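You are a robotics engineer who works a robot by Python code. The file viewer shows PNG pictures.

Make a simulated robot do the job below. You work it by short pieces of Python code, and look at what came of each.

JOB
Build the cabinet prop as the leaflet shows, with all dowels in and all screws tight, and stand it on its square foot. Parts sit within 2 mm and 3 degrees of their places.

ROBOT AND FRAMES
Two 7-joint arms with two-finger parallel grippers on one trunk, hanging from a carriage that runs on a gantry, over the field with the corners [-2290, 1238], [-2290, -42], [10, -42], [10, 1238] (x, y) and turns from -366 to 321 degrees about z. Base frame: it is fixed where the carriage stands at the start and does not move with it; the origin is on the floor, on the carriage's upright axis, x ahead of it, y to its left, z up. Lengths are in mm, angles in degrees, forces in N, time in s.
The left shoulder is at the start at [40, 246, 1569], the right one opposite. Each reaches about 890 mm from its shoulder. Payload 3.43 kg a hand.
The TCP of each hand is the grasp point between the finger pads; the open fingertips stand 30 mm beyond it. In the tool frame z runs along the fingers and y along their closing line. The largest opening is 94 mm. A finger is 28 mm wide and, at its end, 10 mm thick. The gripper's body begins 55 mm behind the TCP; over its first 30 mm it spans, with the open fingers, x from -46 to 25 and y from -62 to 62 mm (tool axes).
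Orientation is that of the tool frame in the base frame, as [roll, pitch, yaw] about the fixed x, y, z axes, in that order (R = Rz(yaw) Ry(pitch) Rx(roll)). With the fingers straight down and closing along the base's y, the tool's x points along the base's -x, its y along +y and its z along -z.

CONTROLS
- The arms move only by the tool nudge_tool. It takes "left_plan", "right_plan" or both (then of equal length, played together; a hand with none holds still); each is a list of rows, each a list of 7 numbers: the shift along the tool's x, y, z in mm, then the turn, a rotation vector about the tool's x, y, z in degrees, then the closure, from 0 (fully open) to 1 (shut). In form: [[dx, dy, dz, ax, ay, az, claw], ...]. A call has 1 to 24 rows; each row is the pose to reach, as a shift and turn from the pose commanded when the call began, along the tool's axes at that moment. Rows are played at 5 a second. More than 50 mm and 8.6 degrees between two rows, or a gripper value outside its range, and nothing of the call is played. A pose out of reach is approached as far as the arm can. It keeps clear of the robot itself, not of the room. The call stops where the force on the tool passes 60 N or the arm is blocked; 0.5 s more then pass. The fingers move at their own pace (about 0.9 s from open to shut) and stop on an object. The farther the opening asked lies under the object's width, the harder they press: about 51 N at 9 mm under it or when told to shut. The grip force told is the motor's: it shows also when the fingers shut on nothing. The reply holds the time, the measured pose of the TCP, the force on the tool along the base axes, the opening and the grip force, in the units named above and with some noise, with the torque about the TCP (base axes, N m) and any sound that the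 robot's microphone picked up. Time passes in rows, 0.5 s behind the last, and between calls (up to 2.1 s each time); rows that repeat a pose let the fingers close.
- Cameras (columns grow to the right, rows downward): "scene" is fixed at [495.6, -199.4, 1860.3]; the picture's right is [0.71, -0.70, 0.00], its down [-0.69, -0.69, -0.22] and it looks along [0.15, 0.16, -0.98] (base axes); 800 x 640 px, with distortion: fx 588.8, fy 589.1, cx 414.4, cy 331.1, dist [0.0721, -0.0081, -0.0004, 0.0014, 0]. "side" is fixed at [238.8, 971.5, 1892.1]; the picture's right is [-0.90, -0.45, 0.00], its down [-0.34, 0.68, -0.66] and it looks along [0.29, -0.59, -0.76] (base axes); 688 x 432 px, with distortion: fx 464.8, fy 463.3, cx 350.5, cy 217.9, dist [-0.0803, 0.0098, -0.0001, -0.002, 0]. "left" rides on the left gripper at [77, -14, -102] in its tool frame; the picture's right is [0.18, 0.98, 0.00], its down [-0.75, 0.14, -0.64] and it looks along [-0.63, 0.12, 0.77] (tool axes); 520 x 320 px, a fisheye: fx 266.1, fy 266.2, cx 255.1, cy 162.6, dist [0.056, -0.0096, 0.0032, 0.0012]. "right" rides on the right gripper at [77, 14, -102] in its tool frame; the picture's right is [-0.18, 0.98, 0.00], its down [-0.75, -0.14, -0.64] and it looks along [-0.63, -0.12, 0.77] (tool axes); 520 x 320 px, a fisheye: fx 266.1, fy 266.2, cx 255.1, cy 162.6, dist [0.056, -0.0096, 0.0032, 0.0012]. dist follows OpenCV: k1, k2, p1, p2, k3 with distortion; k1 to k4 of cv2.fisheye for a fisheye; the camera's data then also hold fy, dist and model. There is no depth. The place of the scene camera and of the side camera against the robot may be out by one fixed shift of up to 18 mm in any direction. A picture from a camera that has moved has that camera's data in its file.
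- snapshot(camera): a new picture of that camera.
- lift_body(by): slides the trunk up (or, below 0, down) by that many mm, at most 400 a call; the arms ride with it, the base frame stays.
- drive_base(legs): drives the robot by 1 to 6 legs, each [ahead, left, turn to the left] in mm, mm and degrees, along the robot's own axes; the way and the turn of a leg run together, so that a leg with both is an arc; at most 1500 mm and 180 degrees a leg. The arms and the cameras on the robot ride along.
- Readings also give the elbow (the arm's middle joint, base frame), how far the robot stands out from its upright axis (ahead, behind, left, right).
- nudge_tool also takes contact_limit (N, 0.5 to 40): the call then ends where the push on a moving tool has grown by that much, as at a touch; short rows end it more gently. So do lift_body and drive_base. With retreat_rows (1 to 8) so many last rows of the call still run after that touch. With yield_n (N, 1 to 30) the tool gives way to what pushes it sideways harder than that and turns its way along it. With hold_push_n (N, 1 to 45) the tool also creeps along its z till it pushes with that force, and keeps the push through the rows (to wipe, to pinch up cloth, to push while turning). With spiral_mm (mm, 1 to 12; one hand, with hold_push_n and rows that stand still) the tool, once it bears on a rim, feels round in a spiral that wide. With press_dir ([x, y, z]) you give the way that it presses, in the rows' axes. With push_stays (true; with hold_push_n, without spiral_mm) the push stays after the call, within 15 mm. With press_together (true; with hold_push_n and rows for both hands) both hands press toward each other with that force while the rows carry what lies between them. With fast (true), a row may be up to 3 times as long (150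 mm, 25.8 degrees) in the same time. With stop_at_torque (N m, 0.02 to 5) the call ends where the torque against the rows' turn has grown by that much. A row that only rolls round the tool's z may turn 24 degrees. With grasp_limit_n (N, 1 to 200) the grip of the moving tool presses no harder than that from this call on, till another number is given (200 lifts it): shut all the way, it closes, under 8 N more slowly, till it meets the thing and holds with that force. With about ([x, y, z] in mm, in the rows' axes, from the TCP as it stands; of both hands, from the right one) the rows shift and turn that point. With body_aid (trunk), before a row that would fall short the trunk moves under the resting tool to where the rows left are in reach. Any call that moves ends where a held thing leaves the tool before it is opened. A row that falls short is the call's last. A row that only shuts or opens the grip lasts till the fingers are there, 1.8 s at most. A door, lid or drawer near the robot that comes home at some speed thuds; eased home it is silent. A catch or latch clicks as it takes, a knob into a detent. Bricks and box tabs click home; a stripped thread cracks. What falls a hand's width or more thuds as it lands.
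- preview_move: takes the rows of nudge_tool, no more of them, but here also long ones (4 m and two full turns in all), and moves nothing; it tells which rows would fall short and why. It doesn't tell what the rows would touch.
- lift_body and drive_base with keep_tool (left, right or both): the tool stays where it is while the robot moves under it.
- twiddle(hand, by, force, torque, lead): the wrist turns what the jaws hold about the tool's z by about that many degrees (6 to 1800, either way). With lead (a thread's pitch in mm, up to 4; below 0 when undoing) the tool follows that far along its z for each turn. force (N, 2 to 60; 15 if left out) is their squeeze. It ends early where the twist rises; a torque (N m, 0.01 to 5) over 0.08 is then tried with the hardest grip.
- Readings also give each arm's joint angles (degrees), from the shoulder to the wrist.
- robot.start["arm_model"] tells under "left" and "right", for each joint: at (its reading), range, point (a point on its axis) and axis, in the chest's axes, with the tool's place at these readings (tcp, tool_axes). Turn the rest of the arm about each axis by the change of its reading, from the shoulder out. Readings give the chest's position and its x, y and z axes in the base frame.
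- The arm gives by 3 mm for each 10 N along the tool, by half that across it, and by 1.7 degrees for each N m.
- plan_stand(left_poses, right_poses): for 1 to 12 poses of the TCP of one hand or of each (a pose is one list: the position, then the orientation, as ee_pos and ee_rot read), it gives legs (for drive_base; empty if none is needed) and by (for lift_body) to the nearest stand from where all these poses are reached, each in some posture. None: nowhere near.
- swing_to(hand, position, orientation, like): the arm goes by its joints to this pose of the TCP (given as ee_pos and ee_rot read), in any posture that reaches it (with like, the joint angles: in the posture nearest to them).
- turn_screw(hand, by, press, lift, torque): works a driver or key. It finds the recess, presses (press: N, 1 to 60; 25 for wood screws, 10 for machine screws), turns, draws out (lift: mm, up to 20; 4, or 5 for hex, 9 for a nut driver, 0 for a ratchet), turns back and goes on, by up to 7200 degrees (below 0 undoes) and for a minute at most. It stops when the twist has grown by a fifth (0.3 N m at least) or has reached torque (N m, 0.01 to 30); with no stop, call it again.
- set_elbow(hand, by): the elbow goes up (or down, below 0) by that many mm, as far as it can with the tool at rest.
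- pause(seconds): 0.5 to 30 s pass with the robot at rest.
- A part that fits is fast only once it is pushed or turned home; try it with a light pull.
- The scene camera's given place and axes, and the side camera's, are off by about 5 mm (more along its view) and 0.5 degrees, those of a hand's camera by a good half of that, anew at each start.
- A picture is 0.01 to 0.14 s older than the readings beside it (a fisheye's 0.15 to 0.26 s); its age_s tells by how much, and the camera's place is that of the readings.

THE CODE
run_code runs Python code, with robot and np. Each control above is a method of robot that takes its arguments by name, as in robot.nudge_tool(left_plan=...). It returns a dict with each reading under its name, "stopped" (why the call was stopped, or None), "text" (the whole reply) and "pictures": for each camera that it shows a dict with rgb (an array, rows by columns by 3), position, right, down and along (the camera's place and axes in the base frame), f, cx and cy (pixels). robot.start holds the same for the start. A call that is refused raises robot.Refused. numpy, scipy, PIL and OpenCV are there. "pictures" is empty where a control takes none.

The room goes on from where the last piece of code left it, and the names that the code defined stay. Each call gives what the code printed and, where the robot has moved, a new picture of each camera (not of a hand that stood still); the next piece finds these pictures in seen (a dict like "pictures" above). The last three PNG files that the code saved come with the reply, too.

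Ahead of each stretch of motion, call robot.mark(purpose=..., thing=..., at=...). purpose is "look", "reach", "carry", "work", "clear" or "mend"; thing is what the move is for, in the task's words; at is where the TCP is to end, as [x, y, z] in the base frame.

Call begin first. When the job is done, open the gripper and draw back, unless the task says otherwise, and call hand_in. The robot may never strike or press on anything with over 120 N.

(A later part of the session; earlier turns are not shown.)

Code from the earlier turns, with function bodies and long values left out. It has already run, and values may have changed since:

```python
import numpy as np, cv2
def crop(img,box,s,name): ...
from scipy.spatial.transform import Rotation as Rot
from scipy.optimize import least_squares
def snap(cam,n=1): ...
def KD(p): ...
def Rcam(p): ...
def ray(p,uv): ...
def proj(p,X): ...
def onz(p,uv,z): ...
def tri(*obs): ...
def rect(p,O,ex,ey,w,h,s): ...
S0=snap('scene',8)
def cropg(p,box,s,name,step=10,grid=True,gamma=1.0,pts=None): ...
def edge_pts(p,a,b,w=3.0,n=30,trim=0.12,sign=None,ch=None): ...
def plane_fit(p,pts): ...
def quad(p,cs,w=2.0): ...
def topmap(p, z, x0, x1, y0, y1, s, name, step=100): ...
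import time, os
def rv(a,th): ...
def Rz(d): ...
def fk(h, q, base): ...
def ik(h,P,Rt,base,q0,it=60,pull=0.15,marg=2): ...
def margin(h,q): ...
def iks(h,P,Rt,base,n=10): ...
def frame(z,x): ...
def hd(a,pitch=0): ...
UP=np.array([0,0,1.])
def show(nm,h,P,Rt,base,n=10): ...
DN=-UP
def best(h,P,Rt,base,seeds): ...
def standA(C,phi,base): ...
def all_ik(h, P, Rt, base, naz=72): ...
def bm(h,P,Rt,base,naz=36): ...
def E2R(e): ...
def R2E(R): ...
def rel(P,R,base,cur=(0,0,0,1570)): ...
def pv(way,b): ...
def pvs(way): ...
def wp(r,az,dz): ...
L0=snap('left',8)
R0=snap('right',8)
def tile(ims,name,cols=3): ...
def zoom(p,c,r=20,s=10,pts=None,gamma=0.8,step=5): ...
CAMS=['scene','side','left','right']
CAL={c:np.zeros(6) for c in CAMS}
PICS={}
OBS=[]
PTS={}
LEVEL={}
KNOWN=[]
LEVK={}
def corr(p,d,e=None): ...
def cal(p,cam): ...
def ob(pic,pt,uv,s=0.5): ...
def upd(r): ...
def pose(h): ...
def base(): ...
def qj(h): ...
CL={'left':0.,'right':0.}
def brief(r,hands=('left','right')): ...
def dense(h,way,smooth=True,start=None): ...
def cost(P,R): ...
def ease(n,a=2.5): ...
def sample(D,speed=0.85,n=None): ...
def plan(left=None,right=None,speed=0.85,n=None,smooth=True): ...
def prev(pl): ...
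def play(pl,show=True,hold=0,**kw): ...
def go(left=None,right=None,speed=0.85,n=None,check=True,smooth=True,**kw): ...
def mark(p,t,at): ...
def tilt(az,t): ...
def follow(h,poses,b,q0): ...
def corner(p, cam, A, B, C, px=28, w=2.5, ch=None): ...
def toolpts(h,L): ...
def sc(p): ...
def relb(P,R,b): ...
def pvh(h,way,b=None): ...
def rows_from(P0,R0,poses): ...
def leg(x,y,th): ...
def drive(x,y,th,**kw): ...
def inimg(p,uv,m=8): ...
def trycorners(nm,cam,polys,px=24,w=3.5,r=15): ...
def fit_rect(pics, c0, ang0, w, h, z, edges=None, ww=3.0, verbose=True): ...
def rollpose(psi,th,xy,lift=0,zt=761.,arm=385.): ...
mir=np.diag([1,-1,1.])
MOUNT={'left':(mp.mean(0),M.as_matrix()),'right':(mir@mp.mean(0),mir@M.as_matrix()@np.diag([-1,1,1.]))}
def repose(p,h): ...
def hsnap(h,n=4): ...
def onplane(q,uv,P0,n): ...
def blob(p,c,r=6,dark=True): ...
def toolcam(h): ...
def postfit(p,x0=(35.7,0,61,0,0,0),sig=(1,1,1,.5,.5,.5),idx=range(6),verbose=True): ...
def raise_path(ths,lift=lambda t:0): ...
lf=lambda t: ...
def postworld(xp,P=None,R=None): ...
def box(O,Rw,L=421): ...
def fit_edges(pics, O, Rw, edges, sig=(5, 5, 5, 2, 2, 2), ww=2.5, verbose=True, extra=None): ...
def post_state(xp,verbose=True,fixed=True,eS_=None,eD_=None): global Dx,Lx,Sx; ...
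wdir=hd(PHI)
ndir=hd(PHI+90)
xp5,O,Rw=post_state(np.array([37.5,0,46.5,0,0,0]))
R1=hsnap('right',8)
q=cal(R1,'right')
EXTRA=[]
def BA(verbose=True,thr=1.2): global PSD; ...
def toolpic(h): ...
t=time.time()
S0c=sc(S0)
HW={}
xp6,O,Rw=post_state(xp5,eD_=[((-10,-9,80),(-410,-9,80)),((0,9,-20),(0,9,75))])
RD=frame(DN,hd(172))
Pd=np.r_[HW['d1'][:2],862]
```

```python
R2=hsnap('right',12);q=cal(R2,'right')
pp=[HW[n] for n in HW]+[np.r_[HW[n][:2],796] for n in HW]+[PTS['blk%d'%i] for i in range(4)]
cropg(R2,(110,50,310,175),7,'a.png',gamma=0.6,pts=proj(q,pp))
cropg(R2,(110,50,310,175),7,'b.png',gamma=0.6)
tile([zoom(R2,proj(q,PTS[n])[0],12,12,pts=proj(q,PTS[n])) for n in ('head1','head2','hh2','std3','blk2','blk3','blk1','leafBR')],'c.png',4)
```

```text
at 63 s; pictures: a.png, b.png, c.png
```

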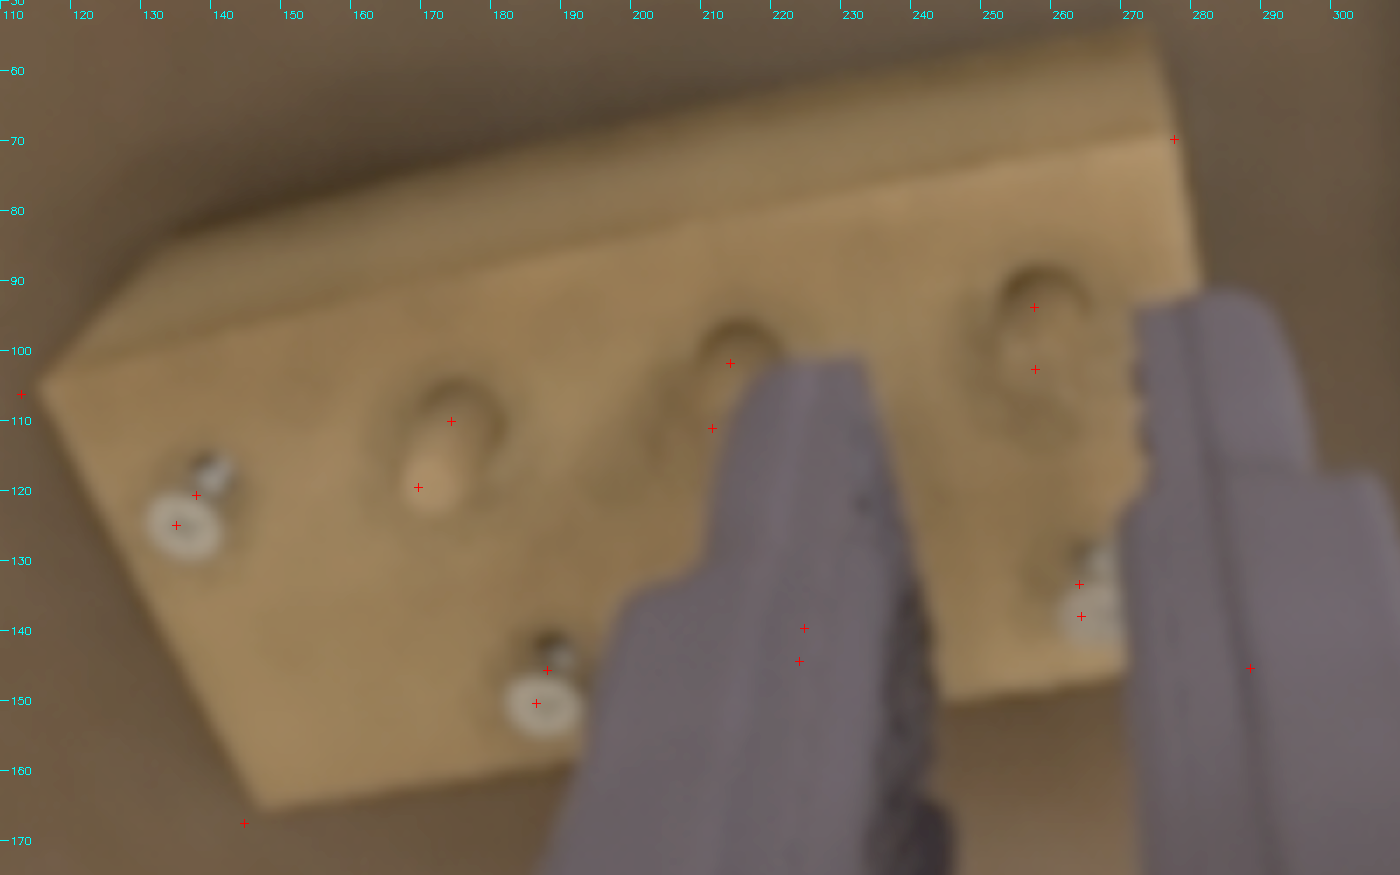

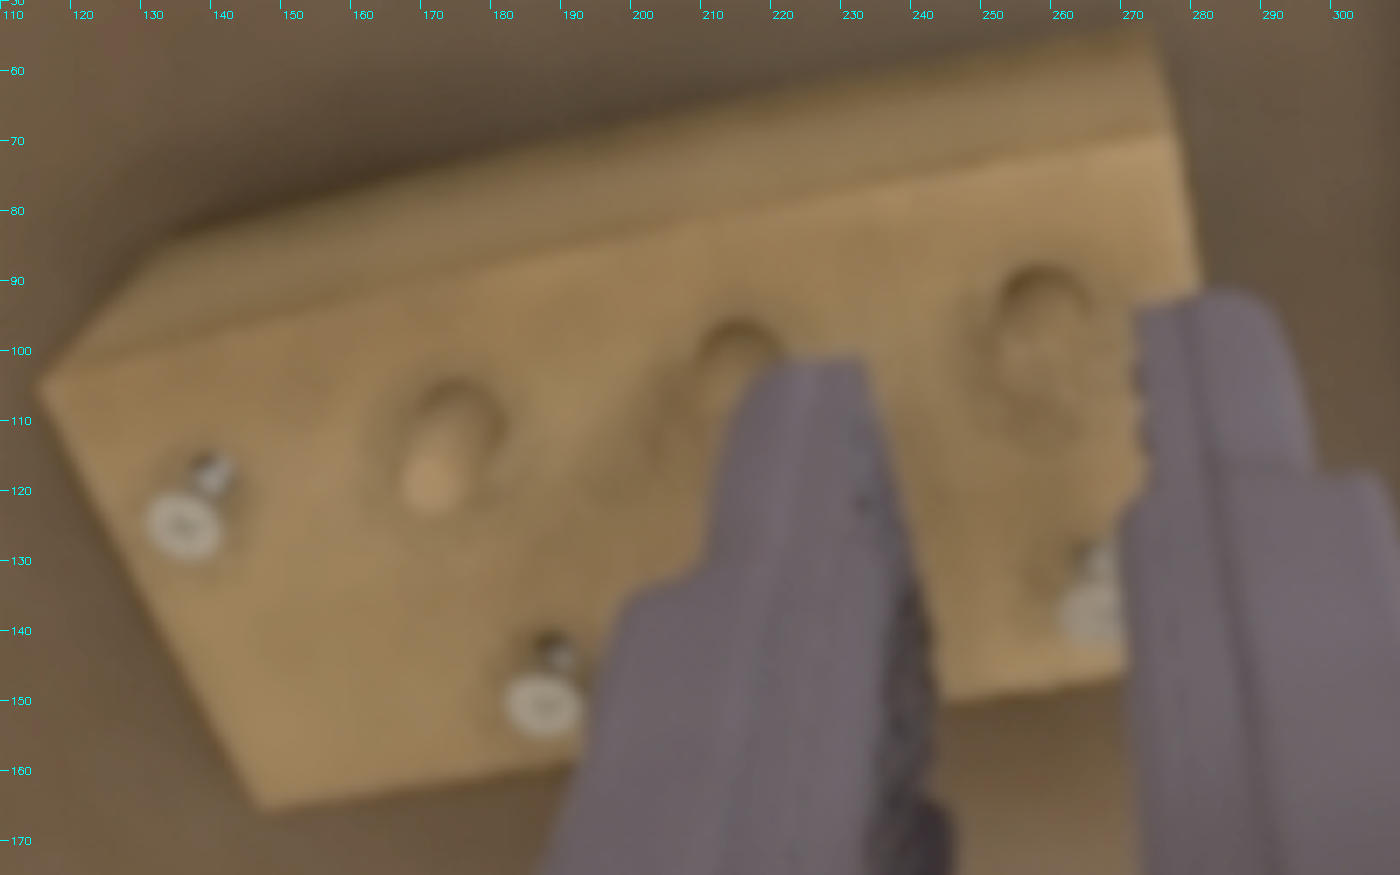

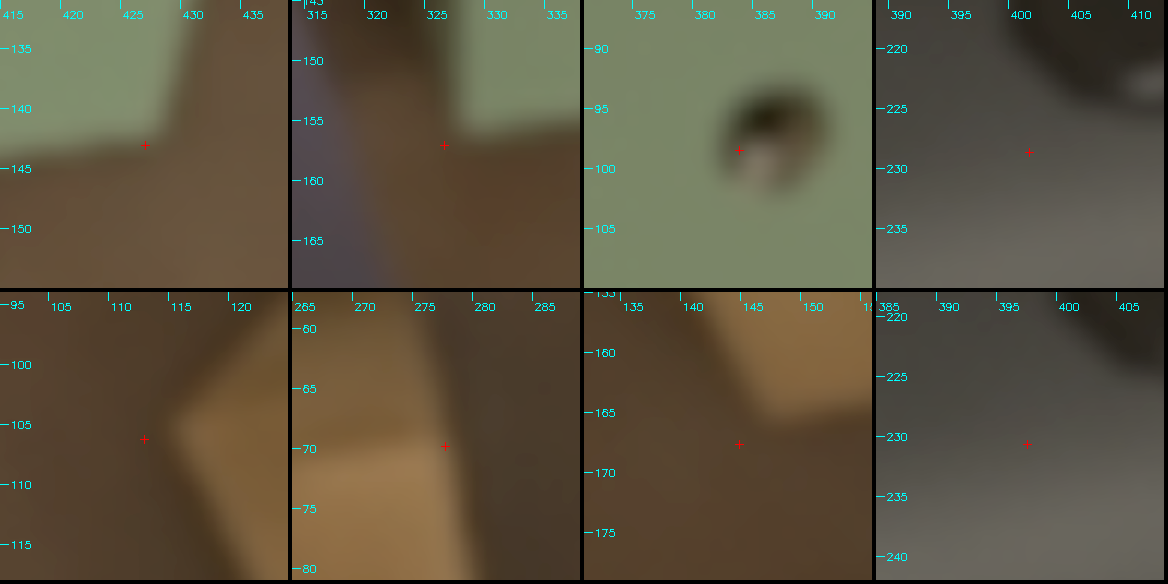

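```python
PICS['R2']=('right',R2)
for n,uv,s in [('blk2',(114.8,105),.4),('blk3',(277.7,68.8),.4),('blk1',(147,166),.4),('head1',(428.3,142.3),.4),('head2',(327.7,156.6),.4),('hh2',(386.8,97.7),.5),('s4',(136.2,125.2),.3),('s3',(187.7,150.7),.3),('s1',(266.3,138),.6),('d3',(171.3,119.3),.5),('d1',(259.3,102),1.0)]: ob('R2',n,uv,s)
def bright(p,c,r=4,ch=(0,0,1)):
    g=p['flt']@np.array(ch,float);x0,y0=int(round(c[0])),int(round(c[1]));w=g[y0-r:y0+r+1,x0-r:x0+r+1];bg=np.median(np.r_[w[0],w[-1],w[:,0],w[:,-1]]);d=w-bg
    m=np.clip((d/d.max()-0.25)/0.3,0,1);yy,xx=np.mgrid[y0-r:y0+r+1,x0-r:x0+r+1];return np.array([(m*xx).sum(),(m*yy).sum()])/m.sum()
for n,uv in [('s1',(554.7,388)),('s2',(565.5,401.3)),('s3',(576.3,414.7)),('s4',(574.7,439))]:
    u=bright(S0,uv,4,(-0.5,0,1));print(n,u);ob('S0',n,u,.2);PTS[n]=HW[n].copy();LEVEL[n]='scr'
for n,uv in [('d1',(541.5,397.7)),('d2',(552.5,411.3)),('d3',(563.5,425))]:
    ob('S0',n,uv,.3);PTS[n]=HW[n].copy();LEVEL[n]='dow'
# the block looked too large in the coarse far views: loosen those hand-read corners
for i,o_ in enumerate(OBS):
    if o_[0] in('S0','D0') and o_[1].startswith('blk'): OBS[i]=(o_[0],o_[1],o_[2],0.8)
BA()
for n in ('d1','d2','d3','s1','s2','s3','s4','blk0','blk1','blk2','blk3','redtop'): print(n,PTS[n],PSD[n])
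q=cal(R2,'right');print(onz(q,[(259.2,93.2),(216,101),(175.6,110),(140.5,117.5),(189,143)],PTS['blk2'][2]))
```

```text
s1 [554.88 387.66]
s2 [565.83 401.13]
s3 [576.68 414.65]
s4 [575.06 438.84]
cost 42.6 n 190 shift [  2.24 -16.97   0.71] levels {'blk': 795.5, 'board': 777.6, 'dow': 809.1, 'scr': 802.9, 'std': 830.2, 'table': 759.3}
scene [ 16.82  14.12 -10.14  -0.29   0.26   0.25] +- [2.03 1.44 1.14 0.08 0.1  0.05]
side [  3.31 -10.2    5.41   0.11   0.01   0.11] +- [2.27 2.16 1.62 0.09 0.09 0.07]
left [ 0.33 -4.54  0.    0.01  0.04 -0.27] +- [0.24 0.49 0.71 0.07 0.08 0.06]
right [-0.67 -0.61  4.59 -0.06 -0.07  0.08] +- [0.26 0.5  0.71 0.11 0.09 0.07]
S0:0.15 D0:0.28 L0:0.25 R0:0.34 L1:0.23 L3:0.10 L4:0.34 L5:0.10 L6:0.11 S2:0.06 L8:0.20 L10:0.10 S5:0.12 L13:0.08 S6:0.04 D6:0.57 LT:0.17 RT:0.37 R1:0.25 R2:0.09
d1 [ 737.19 -308.11  809.12] [0.97 0.68 1.77]
d2 [ 733.17 -337.94  809.12] [0.98 0.82 1.77]
d3 [ 729.14 -367.5   809.13] [0.92 0.9  1.73]
s1 [ 769.04 -313.33  802.91] [0.84 0.6  1.18]
s2 [ 764.9  -343.2   802.92] [0.85 0.71 1.2 ]
s3 [ 760.59 -372.62  802.93] [0.83 0.7  1.17]
s4 [ 726.61 -398.66  802.93] [0.76 0.78 1.16]
blk0 [ 785.16 -299.38  795.53] [1.55 1.46 1.12]
blk1 [ 767.89 -419.12  795.51] [1.01 1.   1.1 ]
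blk2 [ 708.05 -410.51  795.54] [0.81 0.88 1.07]
blk3 [ 724.6  -291.4   795.49] [0.8  0.53 1.11]
redtop [ 918.08 -268.99  984.3 ] [1.26 0.87 1.99]
[[ 737.18 -307.56  795.54]
 [ 732.98 -337.25  795.54]
 [ 729.31 -367.37  795.54]
 [ 724.94 -396.01  795.54]
 [ 758.63 -371.45  795.54]]
at 63 s; pictures: none, as the robot has not moved
```

```python
Pd=np.array([737.1,-307.7,830.7])
mark('reach','dowel',Pd)
pl=plan(right=[(Pd,RD,0.8)],speed=0.25);pl['right']+=[(Pd,RD,0.8),(Pd,RD,1.),(Pd,RD,1.),(Pd,RD,1.)]
r=play(pl)
Pgrip=pose('right')[0];R3=hsnap('right',6)
mark('carry','dowel',Pd+[0,0,45])
r=go(right=[(Pgrip+[0,0,45],pose('right')[1],1.)],speed=0.25,hold=1,check=False)
```

```text
t 65.7 stopped: None base [   6.3  -42.3   23.7 1369.1]
  right [736.7, -307.5, 833.2] [179.8, -0.2, 171.8] F [1.3, -0.8, 0.7] T [0.02, 0.0, 0.01] gap 6.0 51.4 
     q [39.5, 19.3, 23.3, 31.9, 3.1, -75.4, -1.0] elb [401.0, -272.2, 1147.3]
  * left_mean force : [-1.17, 0.85, -0.02]
  * right_mean force : [0.19, -0.09, 0.42]
  * right joints allow a turn about the tool's z of : [200.0, -210.0]
t 67.2 stopped: None base [   6.3  -42.3   23.7 1369.1]
  right [738.2, -307.4, 875.5] [179.8, -0.4, 171.9] F [0.1, 0.4, 0.2] T [-0.01, 0.01, 0.0] gap 6.0 50.7 
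     q [35.8, 17.8, 23.9, 45.6, 3.7, -85.4, -1.3] elb [384.7, -270.0, 1126.8]
  * right joints allow a turn about the tool's z of : [230.0, -230.0]
at 67 s; pictures: scene, right, side
```

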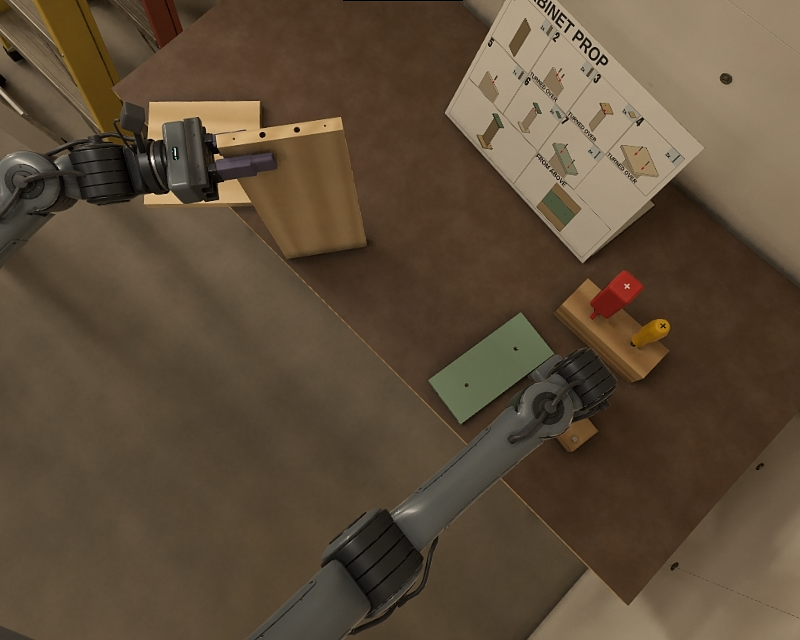

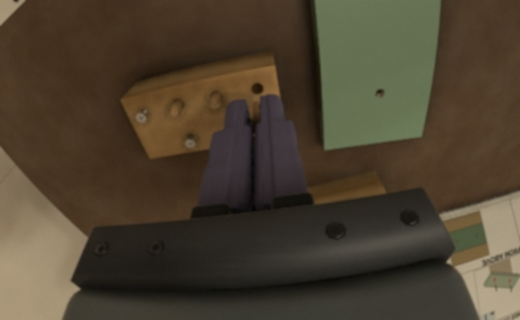

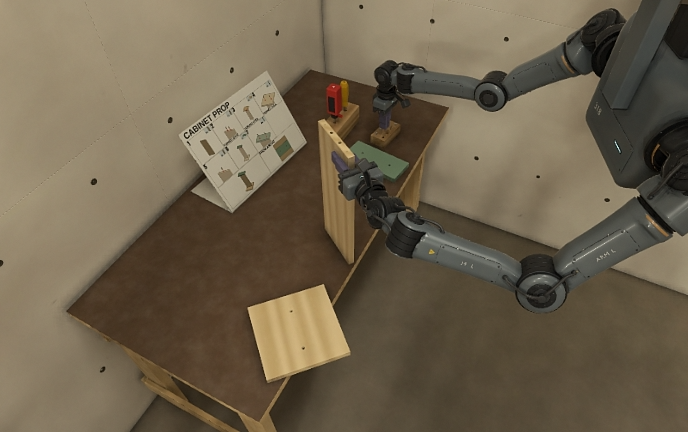

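```python
R4=hsnap('right',12);qt=toolcam('right')
pp=[[0,y,z] for z in(24,31,40,47,54,59) for y in(-4,4)]
tile([cropg(R4,(225,65,290,140),9,None,gamma=0.55,step=5),cropg(R4,(225,65,290,140),9,None,gamma=0.55,pts=proj(qt,pp),step=5)],'a.png',2)
SR=lambda b=None:(lambda b:Rz(b[2])@np.array([40,-246.2,0])+[b[0],b[1],b[3]])(b or base())
def cyl(r,az,z,S=None): S=SR() if S is None else S;return np.r_[(S+hd(az)*r)[:2],z]
def pol(P): d=np.array(P)-SR();return np.hypot(d[0],d[1]),np.degrees(np.arctan2(d[1],d[0]))
O=np.array([667,187.5,1181.]);hN=O-22*wdir;hF=O+22*wdir;print(pol(hN),pol(hF),pol(pose('right')[0]))
RI=frame(DN,-ndir)
def up_way(T,z,RT=RI,c=1.):
    r1,a1=pol(T)
    return [(cyl(640,-1,985),frame(DN,hd(184)),c),(cyl(672,8,1130),frame(DN,hd(200)),c),(cyl(r1,21,z-8),frame(DN,hd(218)),c),(cyl(r1,a1-6,z+3),RT,c),(np.r_[T[:2],z],RT,c)]
for z in (1250,1256):
    pl=plan(right=up_way(hN,z));print(len(pl['right']),prev(pl))
```

```text
(np.float64(679.1504119609805), np.float64(41.69835391320555)) (np.float64(690.6025846567587), np.float64(38.14355129145513)) (np.float64(598.913580932202), np.float64(-5.340332624321192))
20 every row is in reach
20 every row is in reach
at 67 s; pictures: scene, side, a.png
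```

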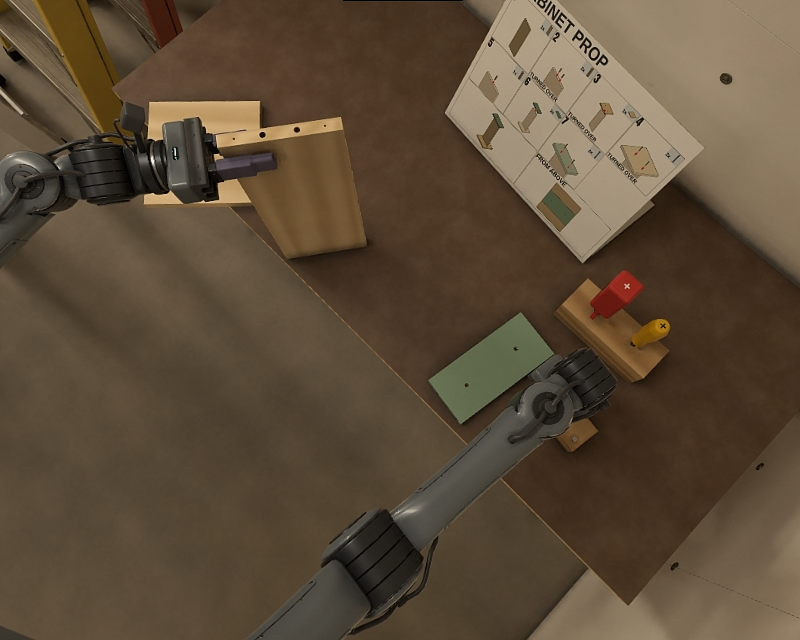

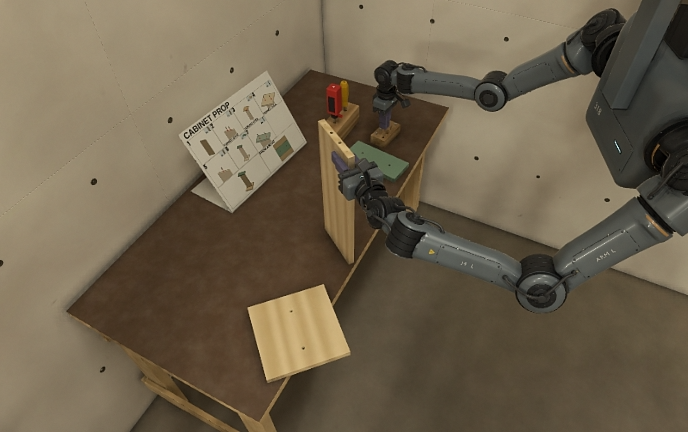

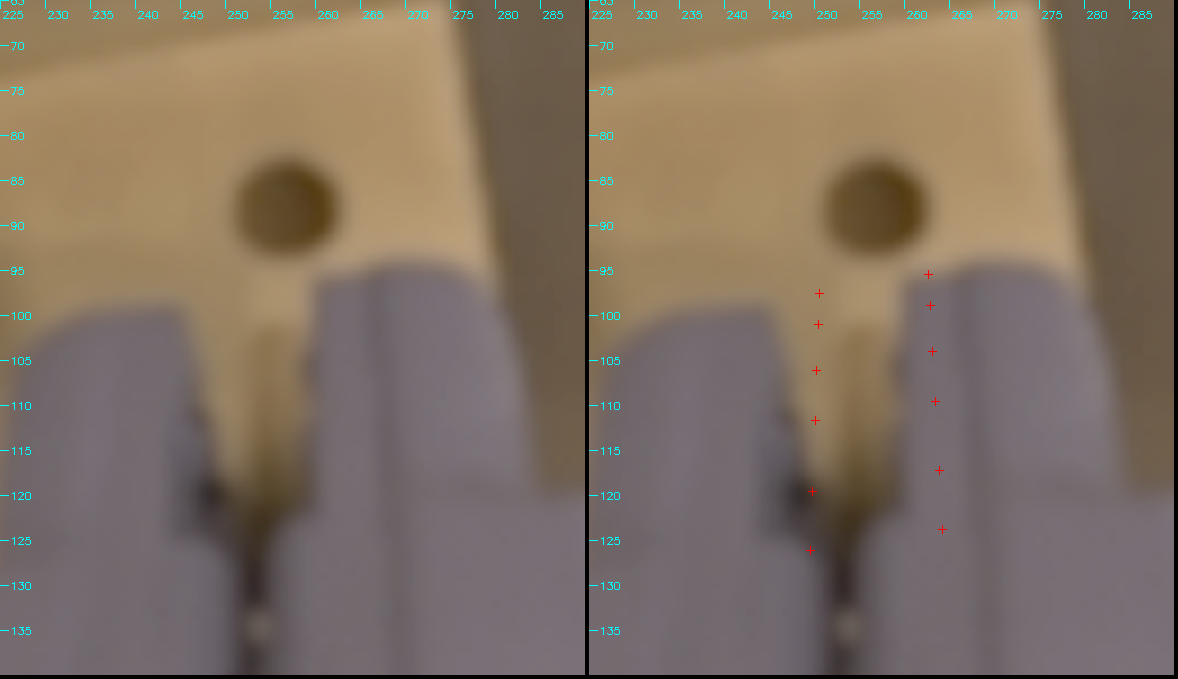

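```python
mark('carry','dowel',np.r_[hF[:2],1222])
r=go(right=up_way(hF,1243),hold=2)
```

```text
t 72.7 stopped: None base [   6.3  -42.3   23.7 1368.2]
  right [681.9, 174.6, 1241.4] [-180.0, 0.0, -125.0] F [0.4, 0.2, -0.2] T [0.02, 0.01, 0.01] gap 6.0 50.6 
     q [89.7, -10.9, 8.0, 9.9, -40.6, -102.5, 19.7] elb [427.2, -60.9, 1401.3]
  * left_mean force : [-0.45, 0.31, 0.2]
  * right_mean force : [-0.01, 0.66, 0.3]
  * right joints allow a turn about the tool's z of : [220.0, 0.0]
at 73 s; pictures: scene, right, side
```

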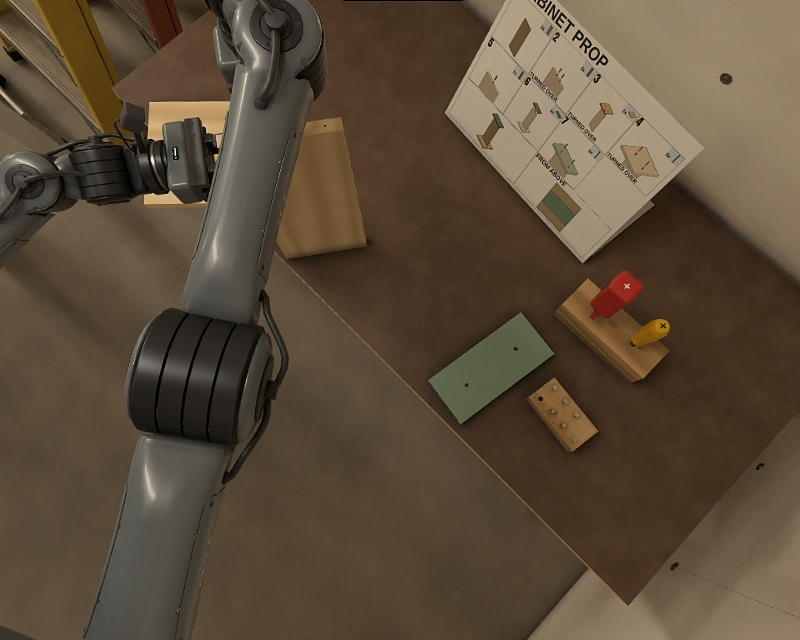

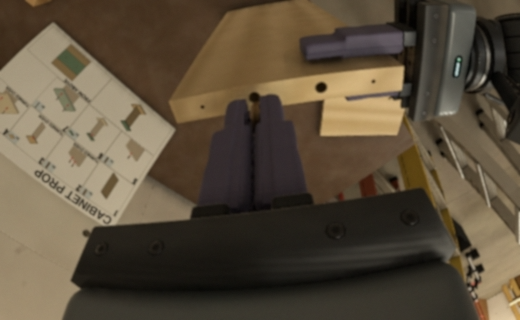

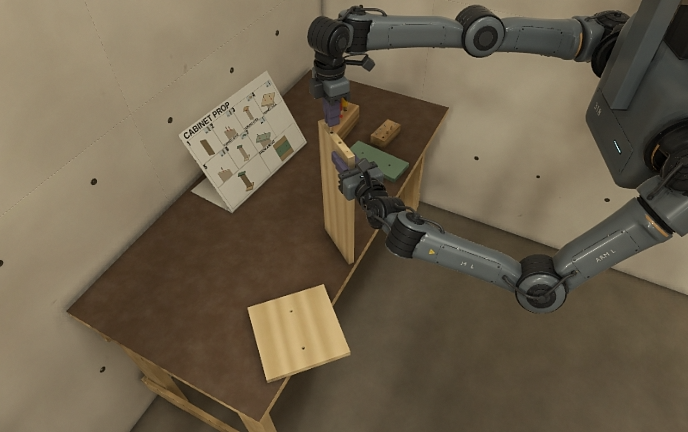

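```python
R5=hsnap('right',12);L14=hsnap('left',12);qt=toolcam('right')
HM=np.array([[0,0,w] for w in(-58.2,-22,22,58.2)],float)
def post_in_right(p,O,Rw,idx=range(4),verbose=True,rad=(3,7,7,3)):
    q=cal(p,'right');g=proj(q,O+HM@Rw.T);uv=[]
    for k in idx:
        c=blob(p,g[k],rad[k]+2);uv.append(blob(p,c,rad[k]))
    uv=np.array(uv);idx=list(idx)
    def T(x): return O+x[:3],Rz(x[3])@Rw
    f=lambda x:(proj(q,T(x)[0]+HM[idx]@T(x)[1].T)-uv)
    x=least_squares(lambda x:np.r_[f(x).ravel()/0.25,x/[5,5,1.5,1]],np.zeros(4),loss='soft_l1').x
    if verbose: print('post seen by right: shift',x,'res',f(x).round(1).tolist())
    return T(x)
Rw0=frame(wdir,UP)
Or,Rr_=post_in_right(R5,O,Rw0,idx=[0,1,3]);print(Or,pose('right')[0],Or+22*Rr_[:,2])
q=cal(R5,'right')
a=cropg(R5,(225,70,290,140),10,None,gamma=0.6,step=5,pts=proj(q,Or+HM@Rr_.T))
ql=toolcam('left')
b=cropg(L14,(235,0,300,70),10,None,gamma=0.8,step=5,pts=proj(ql,[xp6[:3]+[h,y,22] for h in(0,5,10,15) for y in(-4,4)]))
tile([a,b],'a.png',2)
```

```text
post seen by right: shift [-1.49  0.03 -0.82 -0.2 ] res [[-0.1, -0.1], [0.2, 0.2], [-0.1, -0.0]]
[ 665.51  187.53 1180.18] [ 681.9  174.6 1241.4] [ 683.49  174.85 1180.18]
at 73 s; pictures: a.png
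```

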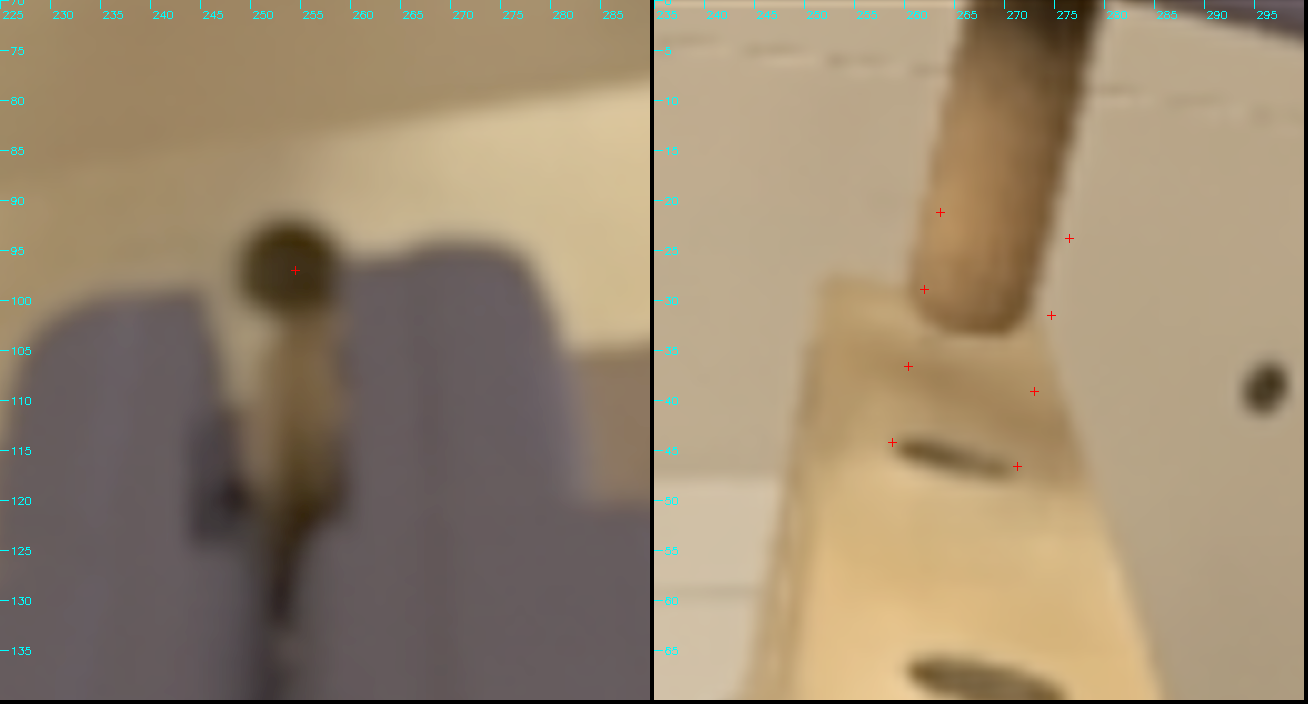

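```python
def step(h,d,n=3,rot=None,c=None,hold=2,show=True,**kw):
    # move by d (base axes) from the commanded pose
    P,R=pose(h);c=CL[h] if c is None else c;d=np.array(d,float);rot=np.zeros(3) if rot is None else np.array(rot,float)
    u=ease(n)[0] if n>2 else np.arange(1,n+1)/n
    pl={h:[(P+d*k,Rot.from_rotvec(np.radians(rot*k)).as_matrix()@R,CL[h]+(c-CL[h])*k) for k in u]}
    return play(pl,hold=hold,show=show,**kw)
mark('carry','dowel',pose('right')[0]+[0,0,-7])
r=step('right',1.3*wdir-0.7*ndir+[0,0,-6.5])
def dowel_views(w,hs=(0,5,10,15),idx=[0,1,3]):
    global Rv,Lv,Or,Rr_
    Rv=hsnap('right',10);Lv=hsnap('left',10)
    Or,Rr_=post_in_right(Rv,Or,Rr_,idx=idx);e=Or+w*Rr_[:,2]-Rv['Pf'];print('hole - TCP: w %.2f n %.2f z %.1f'%(e@wdir,e@ndir,e[2]))
    a=cropg(Rv,(225,70,290,140),10,None,gamma=0.6,step=5,pts=proj(cal(Rv,'right'),Or+HM@Rr_.T))
    Rp_=Rot.from_rotvec(np.radians(xp6[3:])).as_matrix();g=proj(toolcam('left'),[xp6[:3]+Rp_@[h,y,w] for h in hs for y in(-4,4)])
    y0=max(0,int(g[0,1])-50);b=cropg(Lv,(235,y0,300,y0+70),10,None,gamma=0.8,step=5,pts=g)
    tile([a,b],'a.png',2)
dowel_views(22)
```

```text
t 73.8 stopped: None base [   6.3  -42.3   23.7 1374.4]
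  right [682.3, 174.4, 1235.7] [-179.9, 0.0, -125.0] F [-0.2, -0.9, -0.1] T [0.01, 0.02, -0.01] gap 6.0 51.4 
     q [87.6, -10.9, 8.0, 12.3, -41.2, -103.0, 19.9] elb [428.3, -61.9, 1389.9]
  * left_mean force : [-1.28, 1.06, 0.34]
  * right_mean force : [-0.04, 0.16, -0.14]
  * right joints allow a turn about the tool's z of : [220.0, 0.0]
post seen by right: shift [-0.38  0.59  0.25  0.12] res [[-0.1, -0.1], [0.1, 0.2], [-0.0, -0.0]]
hole - TCP: w 0.24 n 1.45 z -55.4
at 74 s; pictures: scene, right, side, a.png
```

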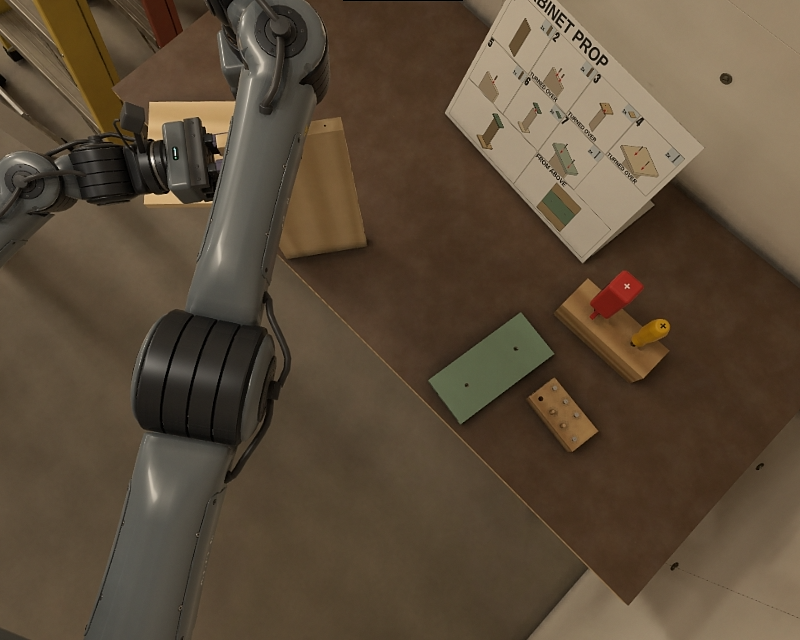

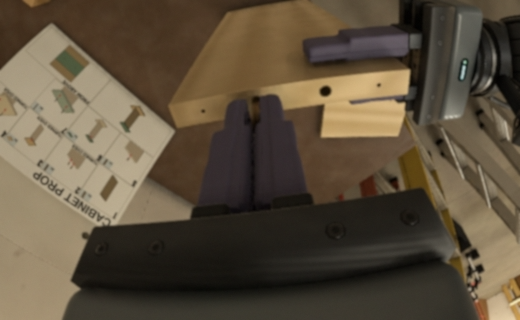

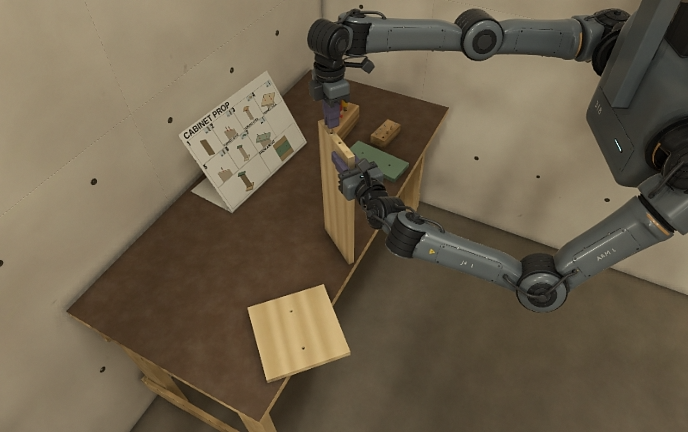

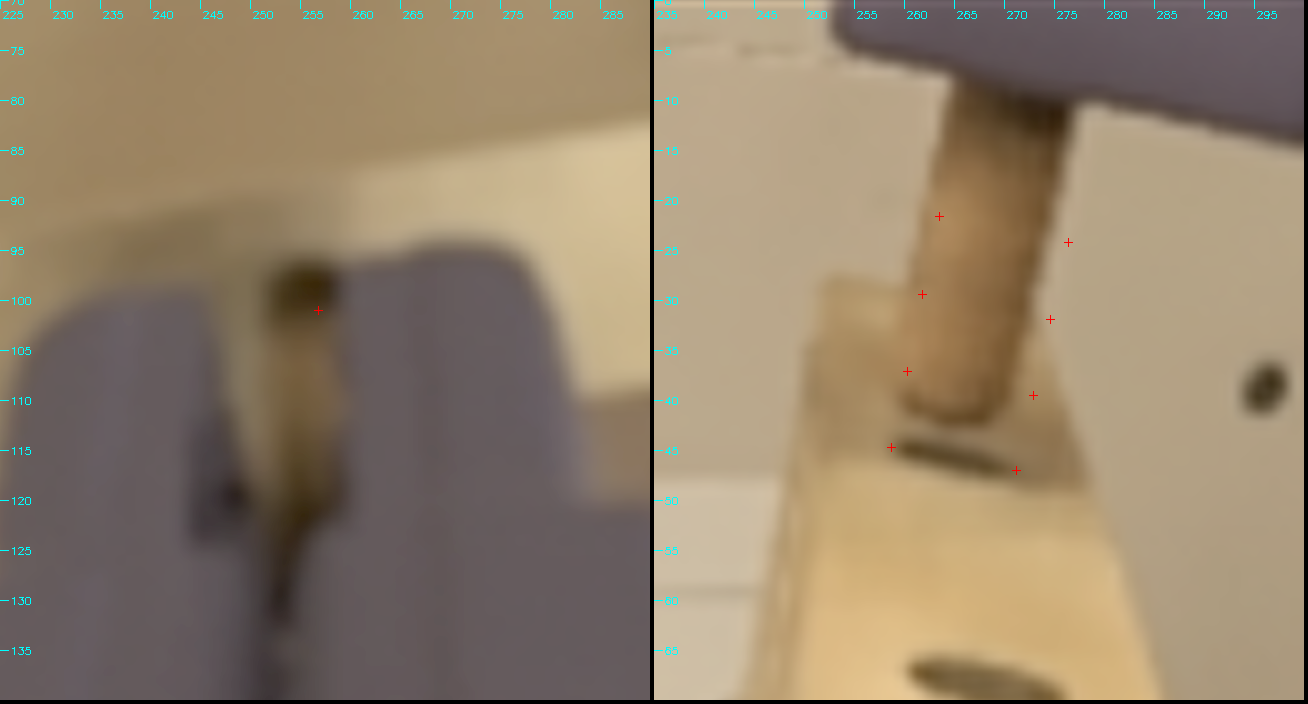

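```python
mark('work','dowel',pose('right')[0]+[0,0,-20])
r=step('right',-0.9*ndir+[0,0,-1.5],n=1,hold=0,show=False)
r=upd(robot.nudge_tool(right_plan=[[0,0,0,0,0,0,1.]]*12,hold_push_n=30,spiral_mm=3));brief(r)
Lv=hsnap('left',8)
g=proj(toolcam('left'),[xp6[:3]+[h,y,22] for h in(0,5,10,15) for y in(-4,4)])
cropg(Lv,(225,0,315,80),10,'a.png',gamma=0.8,step=5,pts=g)
```

```text
t 93.4 stopped: None base [   6.3  -42.3   23.7 1374. ]
  left [629.5, 215.2, 1143.7] [-30.5, -89.1, 175.6] F [-2.9, 1.5, -0.6] T [0.07, -0.08, -0.09] gap 22.4 51.3 
     q [35.6, 11.0, -25.5, 72.9, -38.8, 6.5, -154.8] elb [122.4, 338.5, 1116.4]
  right [683.2, 173.7, 1210.0] [-180.0, 1.0, -123.6] F [0.5, 1.5, 23.0] T [0.11, 0.03, 0.02] gap 6.0 51.4 
     q [84.7, -10.4, 7.5, 13.8, -46.6, -101.0, 23.1] elb [427.1, -60.0, 1374.0]
  * left_mean force : [-0.27, 0.99, 0.04]
  * right_mean force : [-0.6, 0.06, 9.64]
  * right joints allow a turn about the tool's z of : [230.0, -190.0]
  * the right tool went since the first touch : [0.9, 0.2, -17.4]
at 93 s; pictures: scene, right, left, side, a.png
```

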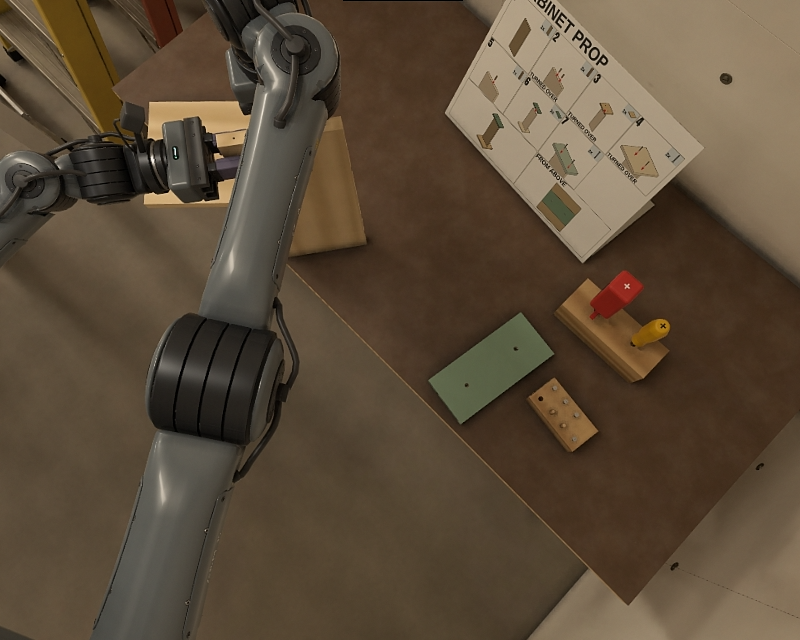

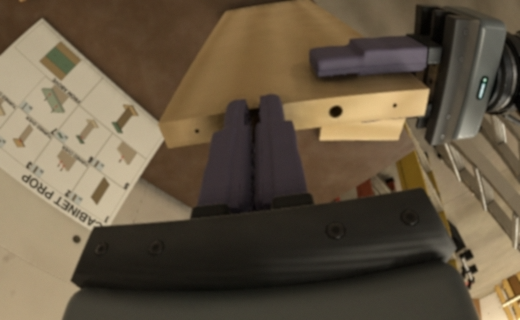

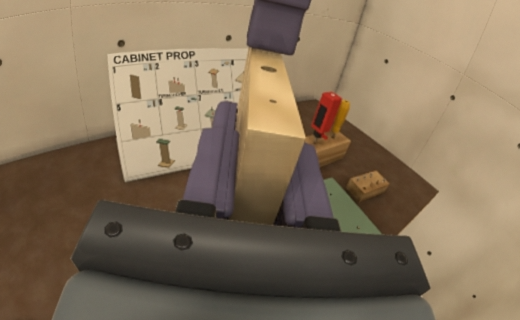

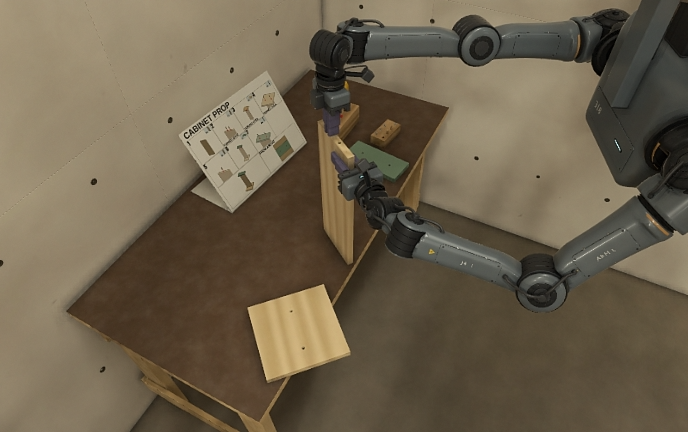

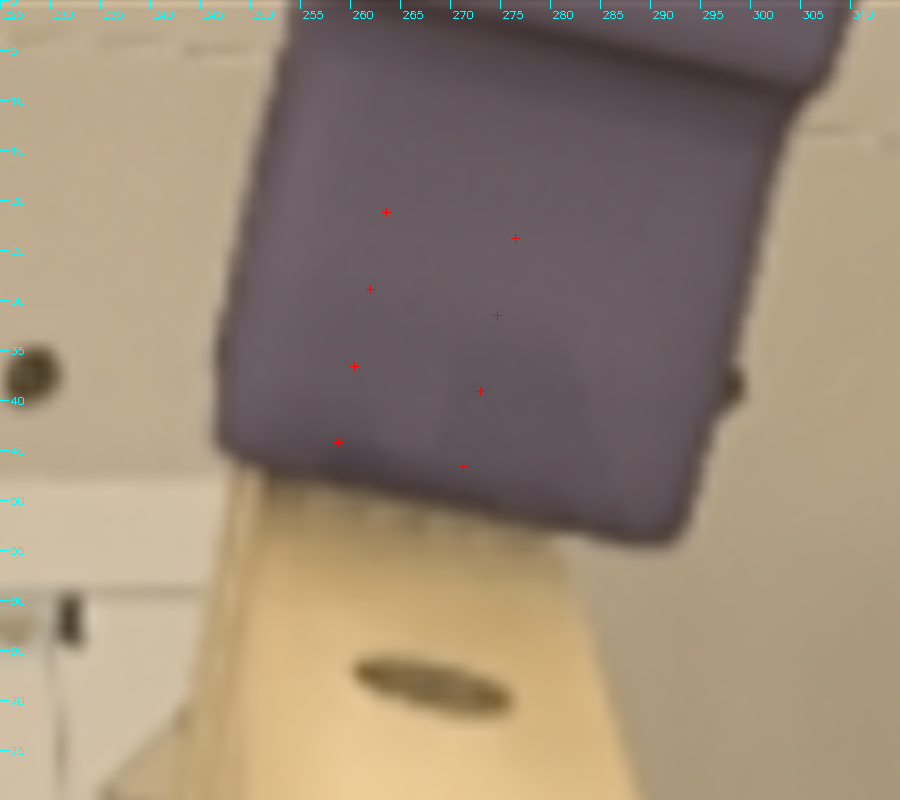

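```python
mark('work','dowel',pose('right')[0]+[0,0,2])
r=step('right',[0,0,5.5],n=3,hold=2)
```

```text
t 94.5 stopped: None base [   6.3  -42.3   23.7 1374. ]
  right [682.9, 173.5, 1209.9] [-180.0, 0.6, -124.6] F [1.2, -0.4, 12.3] T [0.21, -0.13, 0.09] gap 6.0 51.1 
     q [84.8, -10.5, 7.2, 13.5, -45.3, -101.1, 22.9] elb [428.6, -62.3, 1375.6]
  * left_mean force : [-1.41, 2.29, -0.06]
  * right_mean force : [1.15, -0.65, 12.24]
  * right joints allow a turn about the tool's z of : [230.0, -190.0]
at 95 s; pictures: scene, left, side
```

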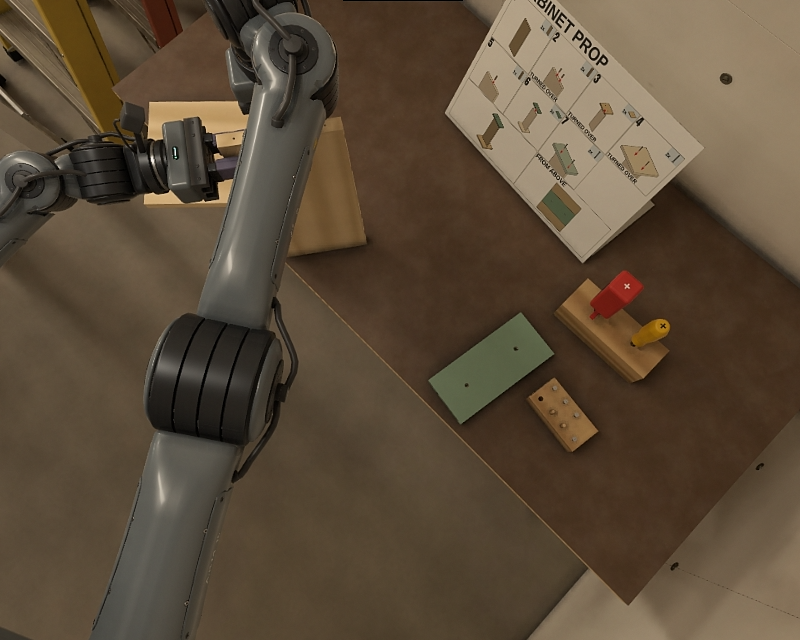

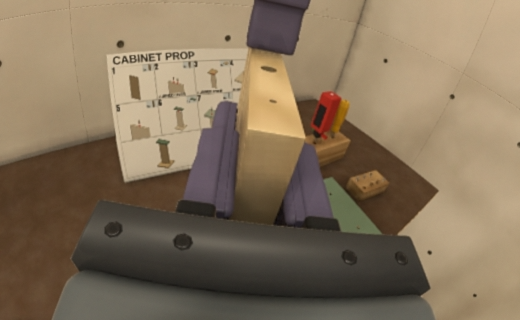

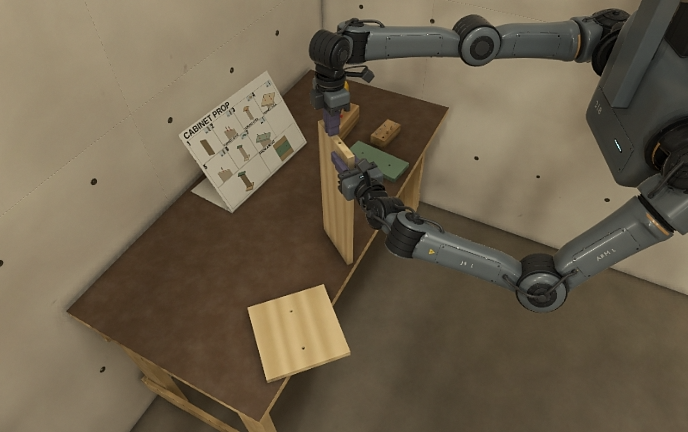

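```python
r=step('right',[0,0,9],n=4,hold=2)
Lv=hsnap('left',8);cropg(Lv,(225,0,315,80),10,'a.png',gamma=0.8,step=5,pts=g)
```

```text
t 95.8 stopped: None base [   6.3  -42.3   23.7 1372.2]
  right [681.4, 171.6, 1210.6] [180.0, 0.2, -124.8] F [3.1, -0.9, -1.9] T [0.11, -0.24, -0.04] gap 6.0 50.4 
     q [85.0, -10.5, 7.3, 13.3, -44.9, -101.4, 22.7] elb [427.4, -60.6, 1374.4]
  * left_mean force : [-3.43, 1.0, -0.07]
  * right_mean force : [3.26, -0.54, -2.49]
  * right joints allow a turn about the tool's z of : [230.0, -20.0]
at 96 s; pictures: scene, left, side, a.png
```

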